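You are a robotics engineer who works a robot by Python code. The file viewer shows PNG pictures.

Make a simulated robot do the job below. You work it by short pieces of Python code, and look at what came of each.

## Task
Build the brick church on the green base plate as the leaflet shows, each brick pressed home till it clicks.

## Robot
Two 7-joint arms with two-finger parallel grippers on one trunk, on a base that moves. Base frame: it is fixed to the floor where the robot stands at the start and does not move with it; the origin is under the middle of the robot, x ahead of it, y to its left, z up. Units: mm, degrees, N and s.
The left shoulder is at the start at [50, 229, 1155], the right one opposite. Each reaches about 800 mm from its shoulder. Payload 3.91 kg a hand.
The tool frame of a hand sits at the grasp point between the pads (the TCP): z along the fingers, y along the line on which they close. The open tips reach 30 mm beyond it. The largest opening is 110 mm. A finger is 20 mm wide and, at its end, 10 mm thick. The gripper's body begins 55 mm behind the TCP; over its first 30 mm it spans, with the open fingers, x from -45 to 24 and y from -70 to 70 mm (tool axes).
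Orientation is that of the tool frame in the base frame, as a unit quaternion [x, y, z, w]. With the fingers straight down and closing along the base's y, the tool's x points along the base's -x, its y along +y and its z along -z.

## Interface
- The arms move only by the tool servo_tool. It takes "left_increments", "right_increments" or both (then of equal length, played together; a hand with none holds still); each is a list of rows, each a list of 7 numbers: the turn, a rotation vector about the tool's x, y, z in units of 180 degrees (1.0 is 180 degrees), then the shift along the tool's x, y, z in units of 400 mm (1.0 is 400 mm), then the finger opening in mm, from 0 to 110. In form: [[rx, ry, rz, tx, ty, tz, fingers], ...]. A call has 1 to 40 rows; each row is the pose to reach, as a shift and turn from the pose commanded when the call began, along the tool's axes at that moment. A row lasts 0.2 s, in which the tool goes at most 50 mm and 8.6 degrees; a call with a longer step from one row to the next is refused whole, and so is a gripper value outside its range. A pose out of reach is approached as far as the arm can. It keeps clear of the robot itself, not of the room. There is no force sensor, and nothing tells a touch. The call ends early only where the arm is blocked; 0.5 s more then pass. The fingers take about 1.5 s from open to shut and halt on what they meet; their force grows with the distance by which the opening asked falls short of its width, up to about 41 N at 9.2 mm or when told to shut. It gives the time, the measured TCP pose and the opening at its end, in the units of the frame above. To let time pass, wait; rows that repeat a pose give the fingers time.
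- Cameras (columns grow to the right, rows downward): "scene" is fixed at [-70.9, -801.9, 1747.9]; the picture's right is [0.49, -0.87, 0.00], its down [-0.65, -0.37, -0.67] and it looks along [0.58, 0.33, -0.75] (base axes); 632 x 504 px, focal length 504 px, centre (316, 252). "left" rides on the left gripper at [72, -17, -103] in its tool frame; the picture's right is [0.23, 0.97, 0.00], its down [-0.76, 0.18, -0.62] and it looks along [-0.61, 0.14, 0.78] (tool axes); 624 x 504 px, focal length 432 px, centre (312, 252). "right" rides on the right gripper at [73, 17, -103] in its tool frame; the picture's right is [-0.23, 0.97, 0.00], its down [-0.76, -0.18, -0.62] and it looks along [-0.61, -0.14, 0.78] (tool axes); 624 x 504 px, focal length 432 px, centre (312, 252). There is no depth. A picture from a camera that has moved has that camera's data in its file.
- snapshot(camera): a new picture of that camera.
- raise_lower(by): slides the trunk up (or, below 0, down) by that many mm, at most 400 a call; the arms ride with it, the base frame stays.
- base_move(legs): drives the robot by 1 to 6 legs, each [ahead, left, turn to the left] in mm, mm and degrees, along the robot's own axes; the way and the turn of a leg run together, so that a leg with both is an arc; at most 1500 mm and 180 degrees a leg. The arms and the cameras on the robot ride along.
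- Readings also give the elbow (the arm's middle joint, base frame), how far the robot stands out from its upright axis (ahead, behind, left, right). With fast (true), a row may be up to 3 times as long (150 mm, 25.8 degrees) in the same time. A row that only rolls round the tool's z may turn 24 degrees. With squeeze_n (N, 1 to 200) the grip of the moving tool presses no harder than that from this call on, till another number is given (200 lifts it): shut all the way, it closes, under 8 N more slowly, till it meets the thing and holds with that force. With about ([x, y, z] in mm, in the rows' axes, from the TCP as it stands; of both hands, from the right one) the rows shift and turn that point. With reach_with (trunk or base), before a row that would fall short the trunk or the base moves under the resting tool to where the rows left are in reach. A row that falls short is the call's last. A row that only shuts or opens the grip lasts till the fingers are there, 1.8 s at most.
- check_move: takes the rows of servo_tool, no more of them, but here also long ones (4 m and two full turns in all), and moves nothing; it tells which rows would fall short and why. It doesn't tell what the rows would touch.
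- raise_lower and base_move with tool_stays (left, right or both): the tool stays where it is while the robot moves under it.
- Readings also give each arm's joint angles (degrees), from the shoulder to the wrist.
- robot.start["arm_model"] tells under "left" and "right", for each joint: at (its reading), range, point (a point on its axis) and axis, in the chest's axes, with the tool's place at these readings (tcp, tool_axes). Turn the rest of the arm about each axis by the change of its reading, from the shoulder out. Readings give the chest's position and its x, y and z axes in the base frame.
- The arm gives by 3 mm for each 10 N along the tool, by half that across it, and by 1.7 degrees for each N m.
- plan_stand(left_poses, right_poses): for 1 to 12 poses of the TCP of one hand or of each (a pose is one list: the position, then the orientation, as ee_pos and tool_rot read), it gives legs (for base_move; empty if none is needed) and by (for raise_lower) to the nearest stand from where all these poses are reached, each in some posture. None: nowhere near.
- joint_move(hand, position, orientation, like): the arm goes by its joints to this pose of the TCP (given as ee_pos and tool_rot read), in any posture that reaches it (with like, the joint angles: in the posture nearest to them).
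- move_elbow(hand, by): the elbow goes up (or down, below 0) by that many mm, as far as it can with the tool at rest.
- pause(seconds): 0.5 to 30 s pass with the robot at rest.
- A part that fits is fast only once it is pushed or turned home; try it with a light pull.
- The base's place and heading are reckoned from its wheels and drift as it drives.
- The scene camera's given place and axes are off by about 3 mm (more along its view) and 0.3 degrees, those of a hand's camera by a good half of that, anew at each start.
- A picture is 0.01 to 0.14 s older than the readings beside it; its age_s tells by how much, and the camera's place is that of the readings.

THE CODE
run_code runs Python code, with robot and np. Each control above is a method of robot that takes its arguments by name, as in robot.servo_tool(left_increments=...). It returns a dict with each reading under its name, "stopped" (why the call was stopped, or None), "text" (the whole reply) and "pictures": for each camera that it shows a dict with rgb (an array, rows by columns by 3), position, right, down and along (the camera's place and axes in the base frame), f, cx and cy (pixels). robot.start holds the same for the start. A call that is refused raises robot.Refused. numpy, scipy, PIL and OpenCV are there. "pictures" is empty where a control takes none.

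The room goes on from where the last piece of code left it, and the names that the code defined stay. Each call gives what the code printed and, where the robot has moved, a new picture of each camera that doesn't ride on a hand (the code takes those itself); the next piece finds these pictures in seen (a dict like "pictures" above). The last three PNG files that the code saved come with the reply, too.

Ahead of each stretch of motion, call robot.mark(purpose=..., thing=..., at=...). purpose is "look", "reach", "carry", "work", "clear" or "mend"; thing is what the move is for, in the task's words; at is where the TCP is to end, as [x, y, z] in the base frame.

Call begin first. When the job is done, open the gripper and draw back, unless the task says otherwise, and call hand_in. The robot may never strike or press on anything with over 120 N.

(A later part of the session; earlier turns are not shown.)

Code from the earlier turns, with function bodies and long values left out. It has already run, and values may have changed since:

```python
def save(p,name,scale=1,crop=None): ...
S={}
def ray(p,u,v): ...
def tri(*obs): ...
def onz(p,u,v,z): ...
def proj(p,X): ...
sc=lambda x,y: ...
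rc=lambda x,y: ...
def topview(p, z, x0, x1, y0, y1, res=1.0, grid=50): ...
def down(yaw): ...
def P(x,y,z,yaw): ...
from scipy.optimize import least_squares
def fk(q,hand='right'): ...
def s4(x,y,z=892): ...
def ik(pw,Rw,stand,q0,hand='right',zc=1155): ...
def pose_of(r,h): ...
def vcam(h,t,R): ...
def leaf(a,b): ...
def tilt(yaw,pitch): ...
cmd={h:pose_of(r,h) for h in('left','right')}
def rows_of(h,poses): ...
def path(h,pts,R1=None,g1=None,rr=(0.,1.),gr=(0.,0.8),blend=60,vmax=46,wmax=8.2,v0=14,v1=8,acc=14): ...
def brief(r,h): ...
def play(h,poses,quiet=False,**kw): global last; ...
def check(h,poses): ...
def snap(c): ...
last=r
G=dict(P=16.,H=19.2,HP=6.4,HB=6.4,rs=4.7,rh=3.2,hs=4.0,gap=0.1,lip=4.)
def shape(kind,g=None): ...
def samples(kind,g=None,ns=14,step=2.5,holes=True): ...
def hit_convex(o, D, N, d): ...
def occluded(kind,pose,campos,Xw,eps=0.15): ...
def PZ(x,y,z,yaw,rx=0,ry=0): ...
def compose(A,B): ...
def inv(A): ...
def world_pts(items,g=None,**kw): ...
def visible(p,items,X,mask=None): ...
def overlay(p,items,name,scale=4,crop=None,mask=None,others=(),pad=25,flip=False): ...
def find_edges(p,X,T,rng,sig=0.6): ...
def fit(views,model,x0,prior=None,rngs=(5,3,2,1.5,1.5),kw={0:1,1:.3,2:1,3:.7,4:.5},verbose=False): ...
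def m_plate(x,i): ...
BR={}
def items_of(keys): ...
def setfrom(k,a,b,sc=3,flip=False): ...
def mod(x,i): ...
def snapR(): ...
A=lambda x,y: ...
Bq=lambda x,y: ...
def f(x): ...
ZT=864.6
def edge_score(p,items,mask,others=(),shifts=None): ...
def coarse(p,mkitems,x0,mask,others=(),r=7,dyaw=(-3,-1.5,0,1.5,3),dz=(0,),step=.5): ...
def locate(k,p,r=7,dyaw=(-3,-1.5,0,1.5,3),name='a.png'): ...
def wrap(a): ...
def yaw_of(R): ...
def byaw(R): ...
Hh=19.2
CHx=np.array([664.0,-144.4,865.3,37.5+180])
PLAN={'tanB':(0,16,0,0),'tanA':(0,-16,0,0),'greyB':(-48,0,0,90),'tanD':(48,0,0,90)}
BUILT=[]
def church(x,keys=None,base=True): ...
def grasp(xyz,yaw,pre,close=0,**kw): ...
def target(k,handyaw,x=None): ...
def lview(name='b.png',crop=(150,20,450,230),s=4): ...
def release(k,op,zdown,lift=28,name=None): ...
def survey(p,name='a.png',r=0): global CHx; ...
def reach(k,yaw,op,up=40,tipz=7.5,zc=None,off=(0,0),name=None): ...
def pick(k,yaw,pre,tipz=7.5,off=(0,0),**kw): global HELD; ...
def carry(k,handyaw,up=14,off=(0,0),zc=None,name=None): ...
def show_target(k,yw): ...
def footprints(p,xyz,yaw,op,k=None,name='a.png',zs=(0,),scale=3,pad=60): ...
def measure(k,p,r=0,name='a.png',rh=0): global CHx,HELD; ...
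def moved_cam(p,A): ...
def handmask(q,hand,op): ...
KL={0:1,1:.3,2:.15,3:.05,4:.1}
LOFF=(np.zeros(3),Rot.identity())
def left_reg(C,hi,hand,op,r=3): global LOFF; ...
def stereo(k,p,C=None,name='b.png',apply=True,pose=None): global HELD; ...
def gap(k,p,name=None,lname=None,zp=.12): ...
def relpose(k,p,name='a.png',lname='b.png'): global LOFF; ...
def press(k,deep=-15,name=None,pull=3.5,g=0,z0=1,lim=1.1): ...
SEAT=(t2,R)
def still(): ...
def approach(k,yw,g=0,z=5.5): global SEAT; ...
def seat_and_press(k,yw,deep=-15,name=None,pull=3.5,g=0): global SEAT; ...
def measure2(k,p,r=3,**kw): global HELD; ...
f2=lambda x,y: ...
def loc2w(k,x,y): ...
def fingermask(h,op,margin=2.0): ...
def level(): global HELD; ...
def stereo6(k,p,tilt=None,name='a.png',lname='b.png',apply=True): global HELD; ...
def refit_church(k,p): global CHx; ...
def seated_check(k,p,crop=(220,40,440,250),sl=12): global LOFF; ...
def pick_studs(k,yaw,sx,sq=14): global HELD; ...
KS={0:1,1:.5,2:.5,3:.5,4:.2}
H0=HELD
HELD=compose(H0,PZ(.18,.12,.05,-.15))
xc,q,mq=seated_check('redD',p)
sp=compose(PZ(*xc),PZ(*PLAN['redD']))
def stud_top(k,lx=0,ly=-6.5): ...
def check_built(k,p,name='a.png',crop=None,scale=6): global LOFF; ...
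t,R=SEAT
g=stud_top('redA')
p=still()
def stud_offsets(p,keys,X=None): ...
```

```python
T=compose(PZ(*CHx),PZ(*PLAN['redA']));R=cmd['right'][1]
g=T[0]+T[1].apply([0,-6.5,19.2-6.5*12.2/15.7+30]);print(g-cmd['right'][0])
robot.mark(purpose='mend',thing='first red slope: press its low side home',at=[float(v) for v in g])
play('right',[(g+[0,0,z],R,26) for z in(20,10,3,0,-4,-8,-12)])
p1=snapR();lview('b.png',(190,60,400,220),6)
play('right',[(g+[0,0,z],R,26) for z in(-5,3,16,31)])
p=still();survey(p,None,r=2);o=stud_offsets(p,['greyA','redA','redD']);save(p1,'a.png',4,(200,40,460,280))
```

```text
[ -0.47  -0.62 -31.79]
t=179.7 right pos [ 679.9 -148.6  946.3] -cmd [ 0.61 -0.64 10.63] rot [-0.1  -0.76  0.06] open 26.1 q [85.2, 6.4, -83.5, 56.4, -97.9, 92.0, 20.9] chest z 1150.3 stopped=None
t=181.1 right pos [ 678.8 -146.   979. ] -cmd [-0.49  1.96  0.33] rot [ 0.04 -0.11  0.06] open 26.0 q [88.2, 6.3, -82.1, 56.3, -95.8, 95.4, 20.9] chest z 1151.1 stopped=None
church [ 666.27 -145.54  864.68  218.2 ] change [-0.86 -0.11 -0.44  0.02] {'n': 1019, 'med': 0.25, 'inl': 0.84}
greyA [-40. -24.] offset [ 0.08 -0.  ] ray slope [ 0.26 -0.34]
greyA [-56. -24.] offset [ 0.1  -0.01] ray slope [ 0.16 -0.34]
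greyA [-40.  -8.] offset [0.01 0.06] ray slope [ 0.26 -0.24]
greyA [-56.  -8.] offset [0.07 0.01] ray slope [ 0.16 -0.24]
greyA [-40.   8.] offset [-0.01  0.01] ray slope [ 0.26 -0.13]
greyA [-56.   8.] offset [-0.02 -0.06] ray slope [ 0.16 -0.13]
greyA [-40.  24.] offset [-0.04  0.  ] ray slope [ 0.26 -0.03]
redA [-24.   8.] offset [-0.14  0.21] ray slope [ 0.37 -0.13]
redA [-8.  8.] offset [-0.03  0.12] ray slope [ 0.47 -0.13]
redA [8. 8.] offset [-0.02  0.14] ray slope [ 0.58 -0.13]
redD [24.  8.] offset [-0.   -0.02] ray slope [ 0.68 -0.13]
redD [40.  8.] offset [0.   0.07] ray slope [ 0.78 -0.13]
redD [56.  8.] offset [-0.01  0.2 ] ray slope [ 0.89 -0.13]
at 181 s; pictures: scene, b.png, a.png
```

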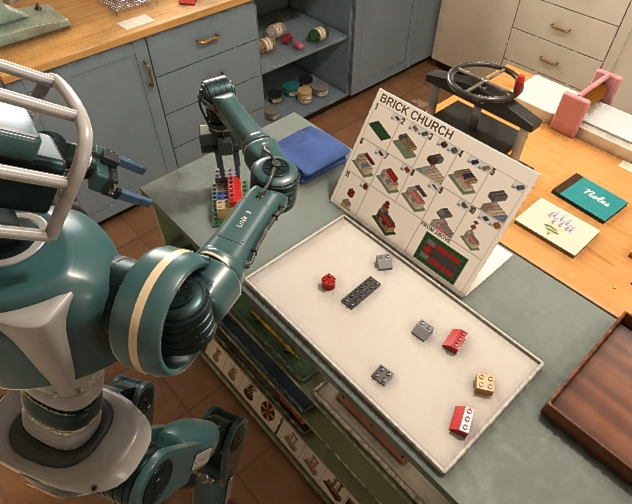

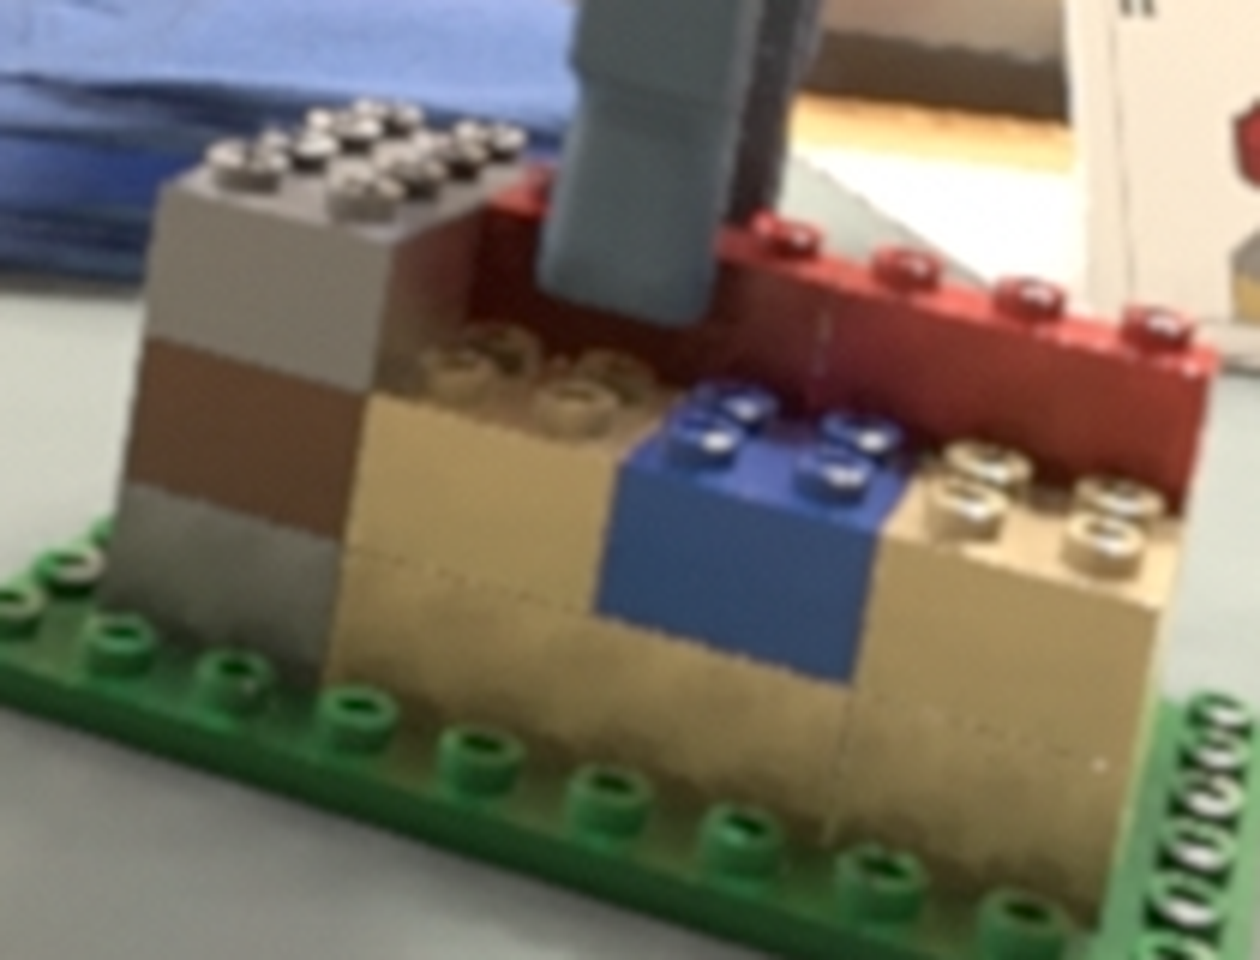

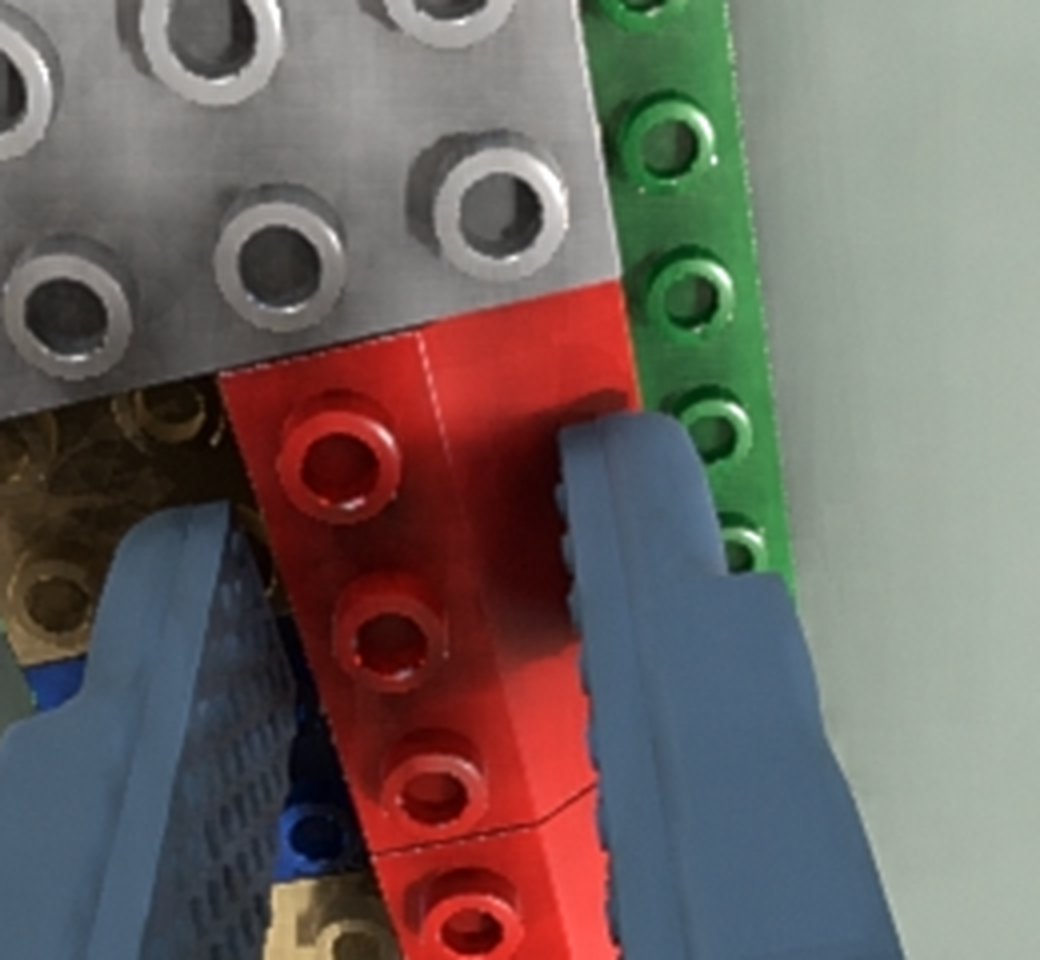

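```python
print(BR['redB'])
reach('redB',BR['redB'][1][3]-180,28,up=28,tipz=19.7,off=loc2w('redB',-8,-8),zc=cmd['right'][0][2]+20,name='red slope (step 7)')
p=still();b=locate('redB',p,dyaw=(-4,-2,0,2,4),name='a.png')
```

```text
['s3', array([ 543.91, -782.62,  864.6 ,   -6.43])]
t=185.1 right pos [ 535.9 -788.6  942.5] -cmd [0.84 1.08 0.2 ] rot [-0.01 -0.23  0.  ] open 27.3 q [71.9, 96.4, -77.6, 81.1, -87.2, 84.6, 0.8] chest z 1151.1 stopped=None
redB [ 541.91 -780.33  864.4    -7.23] moved [-2.    2.3  -0.2  -0.81] {'n': 145, 'med': 0.16, 'inl': 0.9}
at 185 s; pictures: scene, a.png
```

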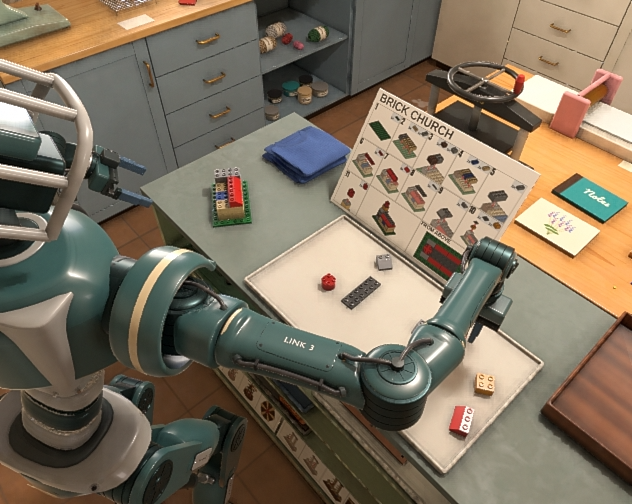

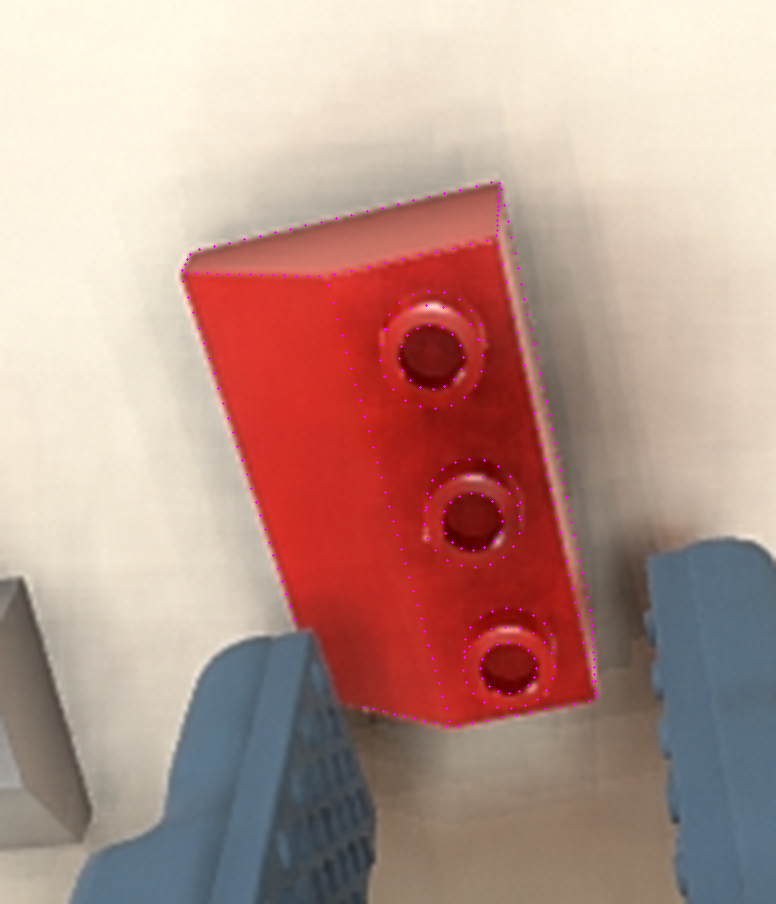

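```python
BR['redB'][1][2]=ZT+.1
pick_studs('redB',b[3]-180,-8)
p=still();mk=fingermask('right',p['op']);hp=compose(cmd['right'],HELD)
print('at grasp',fit([(p,mk,[])],lambda x,i:([('s3',compose(hp,PZ(*x)))],G),np.zeros(6),prior=[3,3,1,3,3,3],rngs=(3,2,1.5,1.2),kw=KS))
carry('redB',-142,off=(3,-3),name='red slope (step 7)')
p=still();mk=fingermask('right',p['op']);hp=compose(cmd['right'],HELD)
H0=HELD;measure('redB',p,r=4,rh=2,name='c.png');HELD=H0
stereo6('redB',p,apply=False,tilt=True)
```

```text
t=187.0 right pos [ 532.2 -786.3  914.3] -cmd [-0.77  0.95 -0.1 ] rot [-0.12 -0.11 -0.11] open 8.9 q [69.3, 96.5, -80.3, 81.9, -86.3, 79.5, 2.3] chest z 1151.1 stopped=None
at grasp (array([-0.14,  0.05, -0.62,  0.14,  0.03,  0.04]), {'n': 54, 'med': 0.16, 'inl': 0.74})
t=191.5 right pos [ 656.1 -138.4  966. ] -cmd [-1.01  0.35 -0.78] rot [-0.18 -0.18 -0.03] open 8.9 q [86.6, 7.3, -82.2, 62.8, -96.7, 95.0, 26.5] chest z 1148.5 stopped=None
held change [ 2.09 -0.24  0.26  0.36] free tilt [0.12 0.05] {'n': 100, 'med': 0.22, 'inl': 0.93}
church [ 667.08 -145.07  865.73  218.37] change [0.81 0.47 1.06 0.17] tilt [-0.57 -0.1 ] {'n': 589, 'med': 0.29, 'inl': 0.81}
6dof [ 0.88 -0.08 -0.31 -0.13 -0.13 -0.79] {'n': 141, 'med': 0.34, 'inl': 0.67} 
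4dof [ 0.03 -0.03 -0.37 -0.27] {'n': 135, 'med': 0.35, 'inl': 0.71} 
mono [ 0.05 -0.2   0.15  0.08] {'n': 67, 'med': 0.3, 'inl': 0.7}
at 191 s; pictures: scene, c.png, a.png, b.png
```

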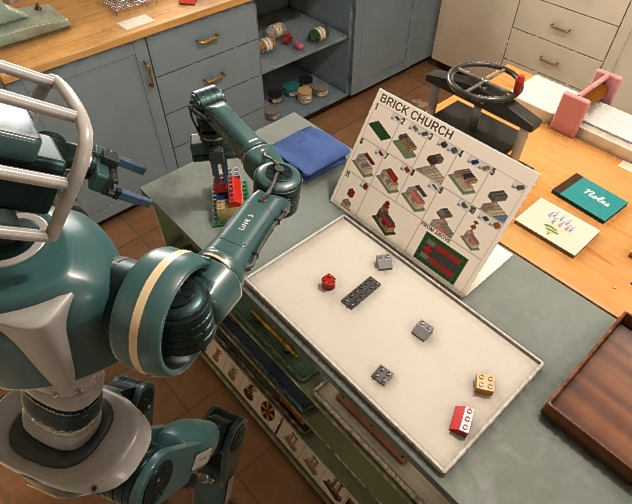

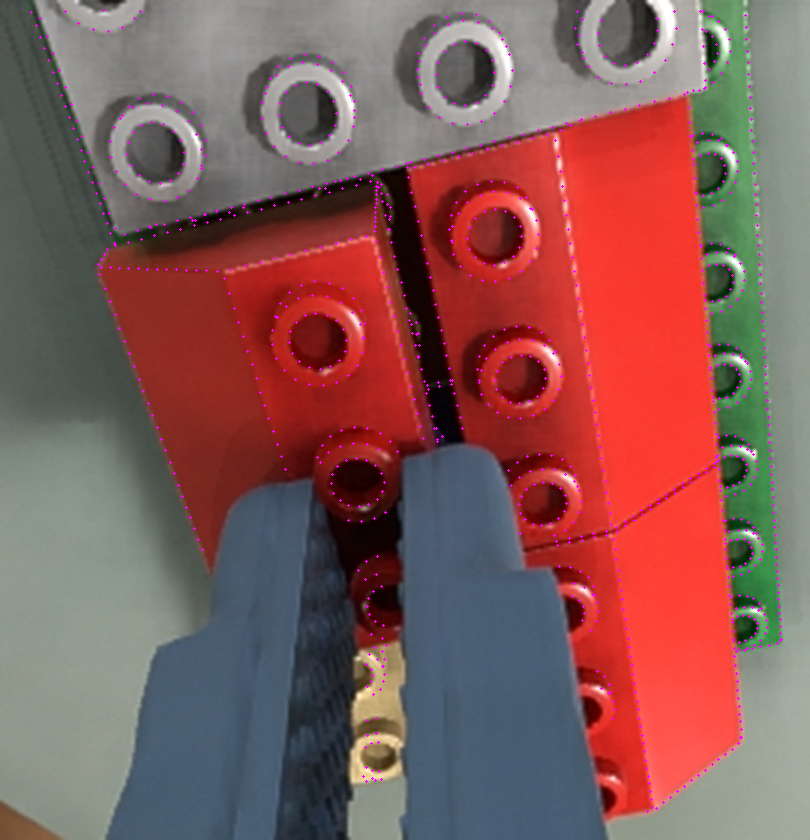

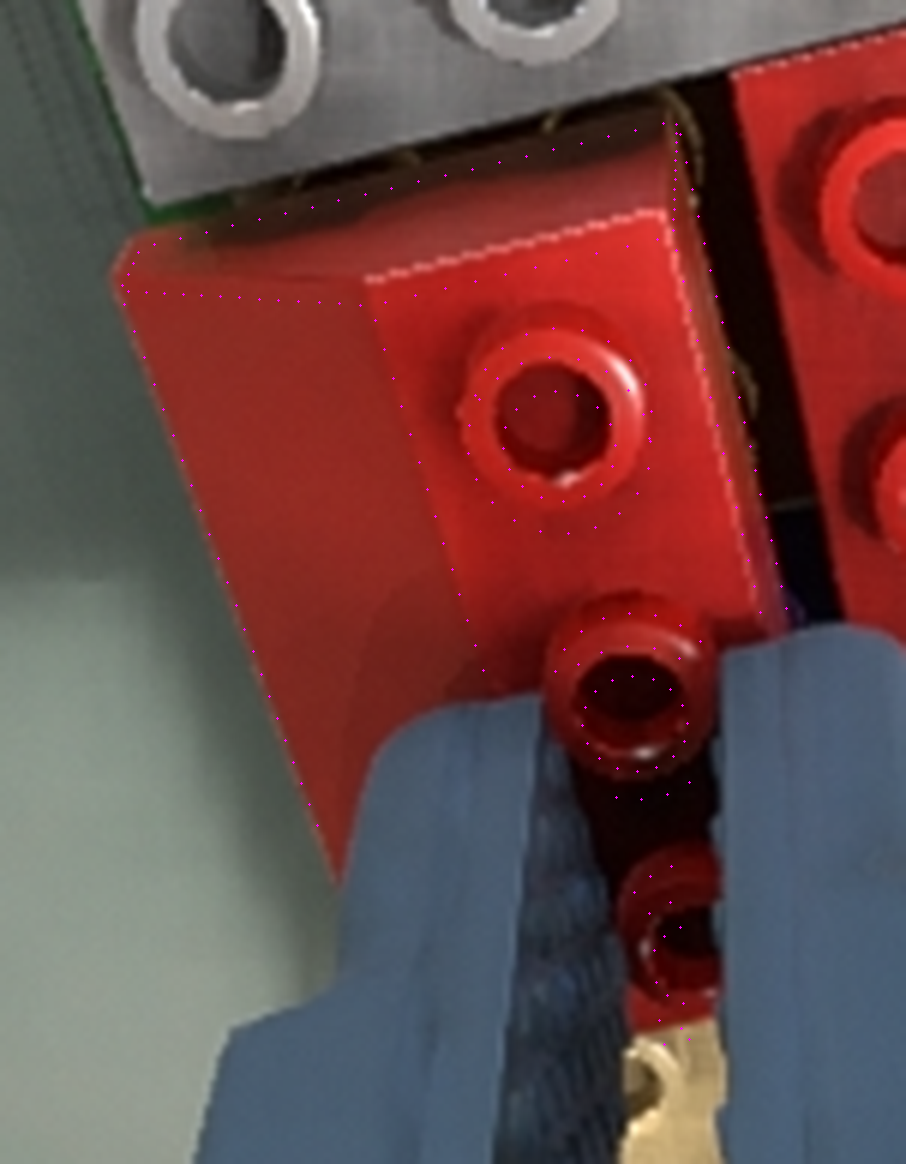

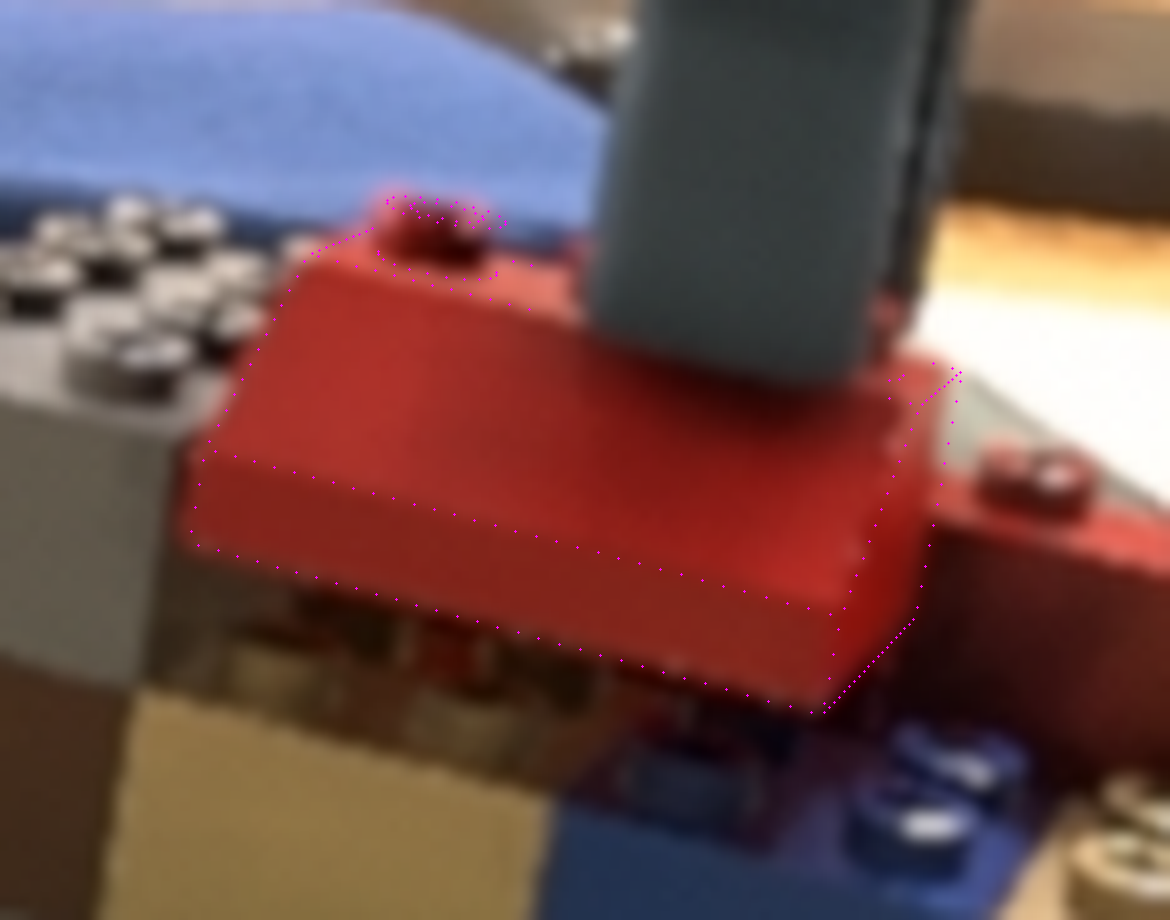

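```python
HELD=compose(H0,PZ(2.09,-.24,.26,.36));stereo6('redB',p,apply=False);show_target('redB',-142)
print(HELD[0])
```

```text
6dof [-0.41  0.2  -0.81 -0.02  0.27  0.22] {'n': 201, 'med': 0.3, 'inl': 0.82} 
4dof [-0.33  0.14 -0.76 -0.02] {'n': 198, 'med': 0.33, 'inl': 0.79} 
mono [-0.04  0.   -0.07  0.06] {'n': 110, 'med': 0.25, 'inl': 0.93}
to go [  3.14  -1.14 -13.2 ] [-0.   -0.   -0.19]
[10.09 -7.76 49.44]
at 191 s; pictures: a.png, b.png
```

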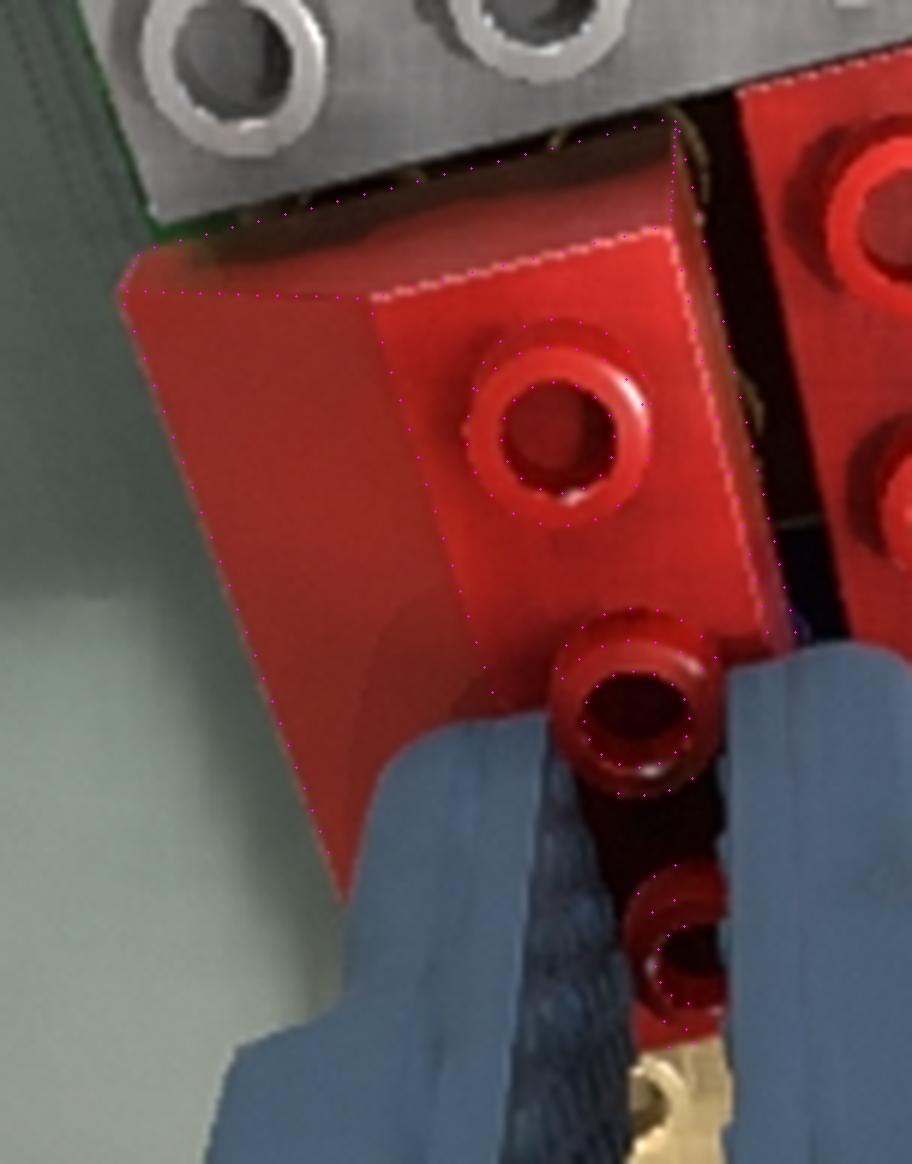

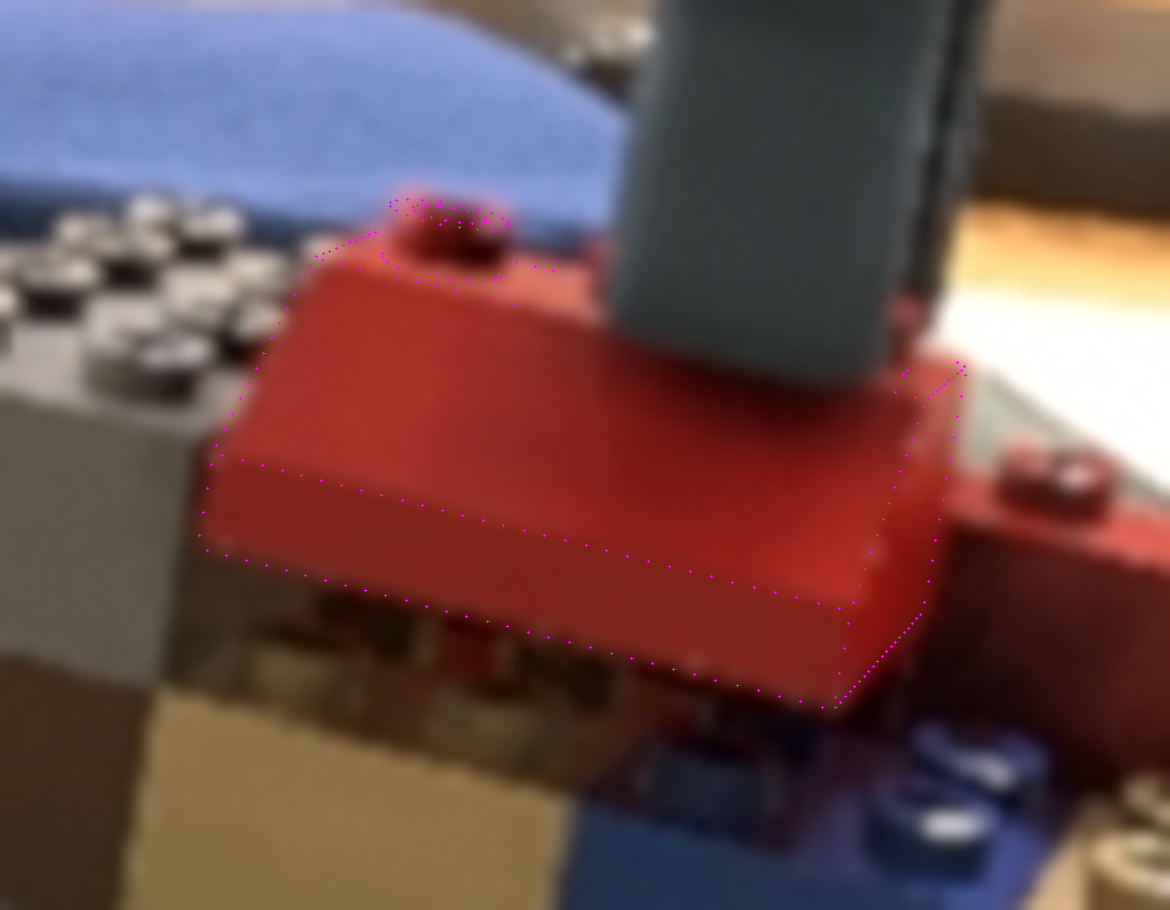

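```python
HELD=compose(HELD,PZ(-.18,.07,-.4,0))
def set_light(k,yw):
    global SEAT
    approach(k,yw,z=6);refit_church(k,still())
    t,R=target(k,yw);SEAT=(t,R)
    play('right',[(t+[0,0,z],R,0) for z in(5.2,4,2.8)])
    return gap(k,still(),'a.png')
d=set_light('redB',-142);q=lview('b.png',(190,60,400,220),6)
```

```text
church again [-0.21  0.05 -0.16 -0.16] {'n': 561, 'med': 0.3, 'inl': 0.81}
t=193.0 right pos [ 659.9 -138.7  958.3] -cmd [-0.34  1.07  1.68] rot [-0.18 -0.18  0.33] open 8.9 q [85.9, 7.2, -82.6, 61.8, -97.1, 94.1, 25.7] chest z 1148.6 stopped=None
gap XYZ [-0.36  0.05  4.73] yaw -0.47 tilt [ 0.2  -0.19] | slip [0.18 0.28 0.02] | church shift [-0.71  0.41 -2.05 -0.15 -0.55 -0.11] 0.81 0.81
at 193 s; pictures: scene, a.png, b.png
```

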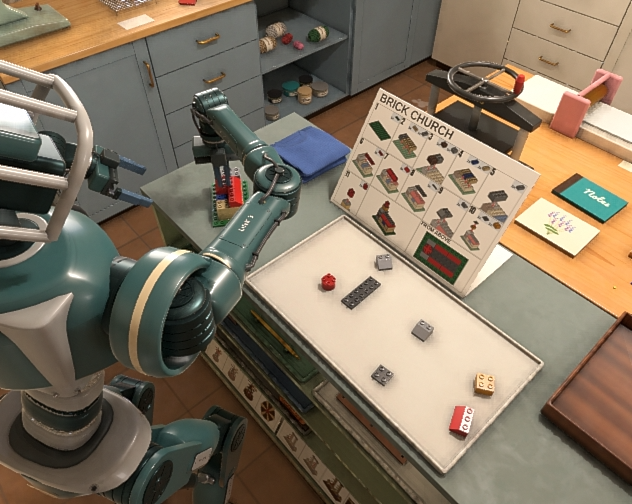

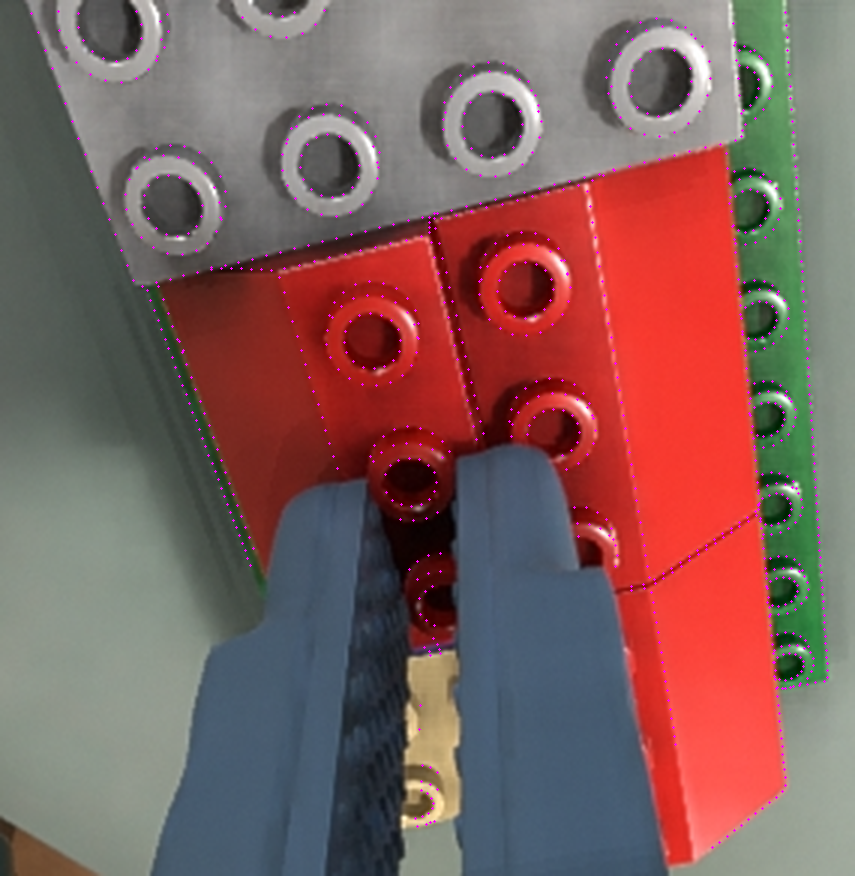

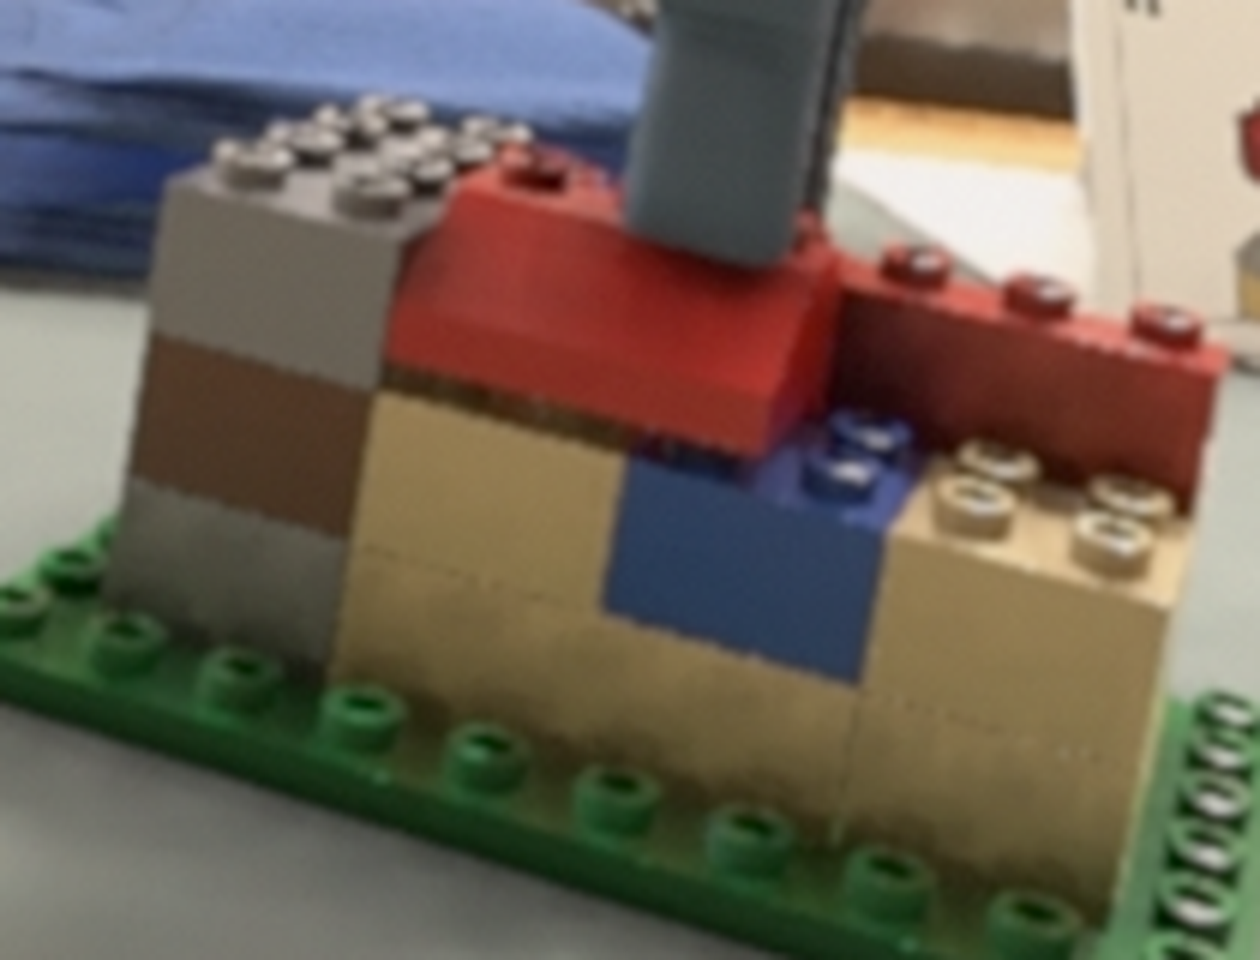

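```python
def ridge_pose(k,op=36,ly=-1.5):
    """TCP with the outer finger's pad edge on the ridge ledge of seated slope k"""
    T=compose(PZ(*CHx),PZ(*PLAN[k][:4]));return T[0]+T[1].apply([0,ly-op/2,19.2+30])
def let_go_slope(k,z=4.6):
    t,R=SEAT;g=ridge_pose(k)
    robot.mark(purpose='clear',thing='red slope (step 7): let go of the studs',at=[float(v) for v in t+[0,0,z]])
    play('right',[(t+[0,0,z],R,0),(t+[0,0,z],R,14)],quiet=True)
    robot.mark(purpose='reach',thing='red slope (step 7): its ridge',at=[float(v) for v in g+[0,0,3.5]])
    h=g+[0,0,12];p1=t+[0,0,z+4.5]
    play('right',[(p1,R,15),(.65*p1+.35*h+[0,0,1.5],R,26),(.25*p1+.75*h+[0,0,1],R,36),(h,R,36)],squeeze_n=200)
def loose_pose(k,p,name='a.png'):
    global CHx
    mk=fingermask('right',p['op']);kind=BR[k][0];me=lambda X,x:[(kind,compose(compose(PZ(*X),PZ(*PLAN[k][:4])),PZ(*x)))]
    x0=coarse(p,church,CHx,mk,me(CHx,[0,0,3.5,0]),r=2.5,dyaw=(-.5,0,.5),dz=(-1,0,1))
    xc,i1=fit([(p,mk,me(x0,[0,0,3.5,0]))],lambda x,i:(church(x),G),np.r_[x0,0,0],prior=[9,9,9,9,.5,.5],rngs=(3,2,1.5,1.2))
    x=xc[:4].copy();x[:3]+=compose(PZ(*xc),PZ(*PLAN[k]))[0]-compose(PZ(*x),PZ(*PLAN[k]))[0];print('church change',x-CHx,i1);CHx=x
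    ch=church(xc);x0=coarse(p,lambda x:me(xc,x),[0,0,3.5,0],mk,ch,r=1.5,dyaw=(-1,0,1))
    q,mq,info=left_reg(xc,me(xc,x0),p['cmd'],p['op'])
    x,i2=fit([(p,mk,ch),(q,mq,ch)],lambda x,i:(me(xc,x),G),np.r_[x0,0,0],prior=[3]*6,rngs=(2,1.5,1.2),kw=KS);print('loose piece',x,i2)
    if name: overlay(p,me(xc,x),name,5,mask=mk,others=ch,pad=60)
    return x
let_go_slope('redB')
p=still();x=loose_pose('redB',p);q=lview('b.png',(190,60,400,220),6)
```

```text
t=194.9 right pos [ 674.5 -141.8  966. ] -cmd [-0.82  1.03  0.82] rot [ 0.04 -0.11  0.22] open 36.4 q [86.8, 6.1, -82.2, 57.1, -96.7, 94.3, 22.1] chest z 1148.5 stopped=None
church change [ 0.21 -0.89  0.07 -0.01] {'n': 887, 'med': 0.24, 'inl': 0.85}
loose piece [ 0.12 -0.21  3.73 -0.09 -1.01 -0.07] {'n': 232, 'med': 0.29, 'inl': 0.81}
at 195 s; pictures: scene, a.png, b.png
```

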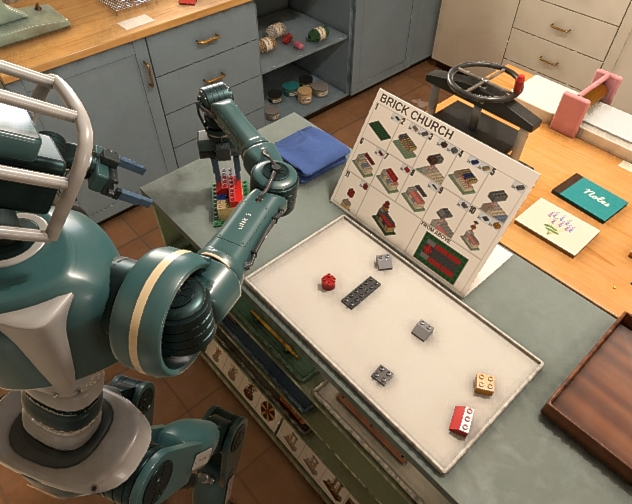

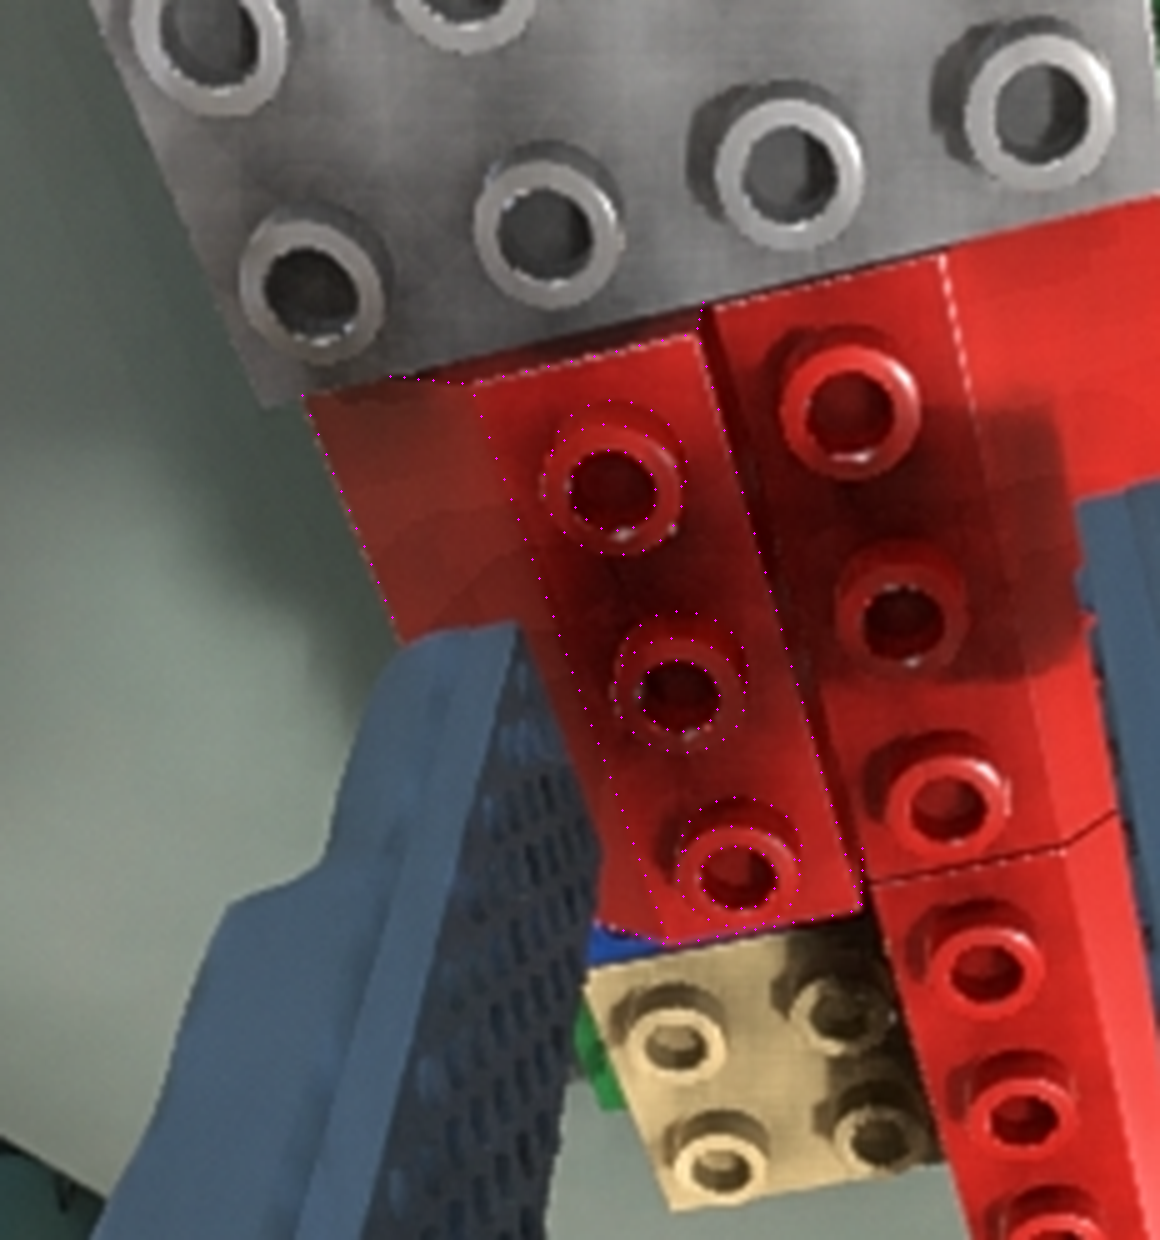

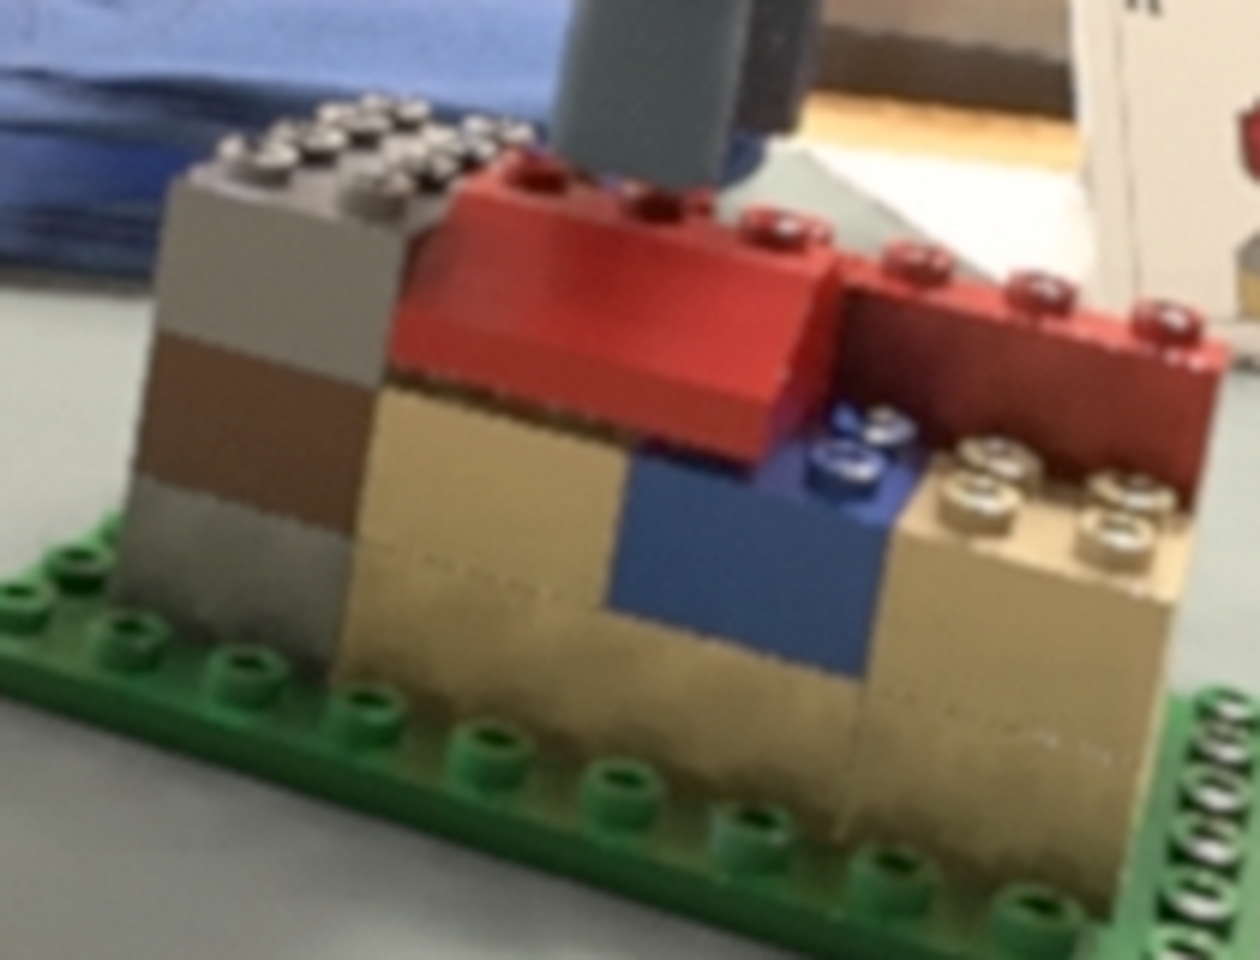

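```python
def ridge_press(k,deep=-15):
    R=cmd['right'][1];g=ridge_pose(k)
    robot.mark(purpose='work',thing='red slope (step 7): press home',at=[float(v) for v in g])
    play('right',[(g+[0,0,z],R,36) for z in(8,5,2.5,0,-3,-6,-9,-12,deep)])
    p1=snapR()
    robot.mark(purpose='clear',thing='red slope (step 7)',at=[float(v) for v in g+[0,0,26]])
    play('right',[(g+[0,0,z],R,36) for z in(-6,3,14,26)])
    BUILT.append(k);return p1
p1=ridge_press('redB')
p=still();survey(p,'a.png',r=2);o=stud_offsets(p,['greyA','redA','redD','redB']);q=lview('b.png',(190,60,400,220),6)
```

```text
t=196.9 right pos [ 675.9 -144.5  953.6] -cmd [ 0.37 -0.78 15.36] rot [ 0.91 -0.17  0.22] open 36.0 q [85.5, 6.3, -82.5, 56.7, -97.2, 92.6, 21.5] chest z 1149.1 stopped=None
t=198.2 right pos [ 674.9 -144.1  979.7] -cmd [-0.63 -0.38  0.46] rot [ 0.22 -0.29  0.22] open 36.4 q [88.2, 6.1, -81.7, 57.1, -95.9, 95.6, 22.2] chest z 1148.0 stopped=None
church [ 667.4  -146.72  865.1   218.15] change [ 0.32 -0.81 -0.54 -0.05] {'n': 1042, 'med': 0.25, 'inl': 0.83}
greyA [-40. -24.] offset [-0.01  0.07] ray slope [ 0.26 -0.3 ]
greyA [-56. -24.] offset [0.07 0.01] ray slope [ 0.16 -0.3 ]
greyA [-40.  -8.] offset [-0.02 -0.01] ray slope [ 0.26 -0.19]
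greyA [-56.  -8.] offset [ 0.04 -0.06] ray slope [ 0.16 -0.19]
greyA [-40.   8.] offset [-0.02  0.02] ray slope [ 0.26 -0.09]
greyA [-56.   8.] offset [-0.   -0.07] ray slope [ 0.16 -0.09]
greyA [-40.  24.] offset [-0.06 -0.03] ray slope [0.26 0.01]
redA [-24.   8.] offset [-0.15  0.18] ray slope [ 0.36 -0.09]
redA [-8.  8.] offset [-0.12  0.11] ray slope [ 0.47 -0.09]
redA [8. 8.] offset [-0.07  0.1 ] ray slope [ 0.57 -0.09]
redD [24.  8.] offset [-0.01 -0.05] ray slope [ 0.67 -0.09]
redD [40.  8.] offset [0.04 0.02] ray slope [ 0.78 -0.09]
redD [56.  8.] offset [0.07 0.12] ray slope [ 0.88 -0.09]
redB [ 8. -8.] offset [-0.09 -0.01] ray slope [ 0.57 -0.19]
redB [-8. -8.] offset [-0.07  0.02] ray slope [ 0.47 -0.19]
redB [-24.  -8.] offset [-0.14  0.05] ray slope [ 0.36 -0.19]
at 198 s; pictures: scene, a.png, b.png
```

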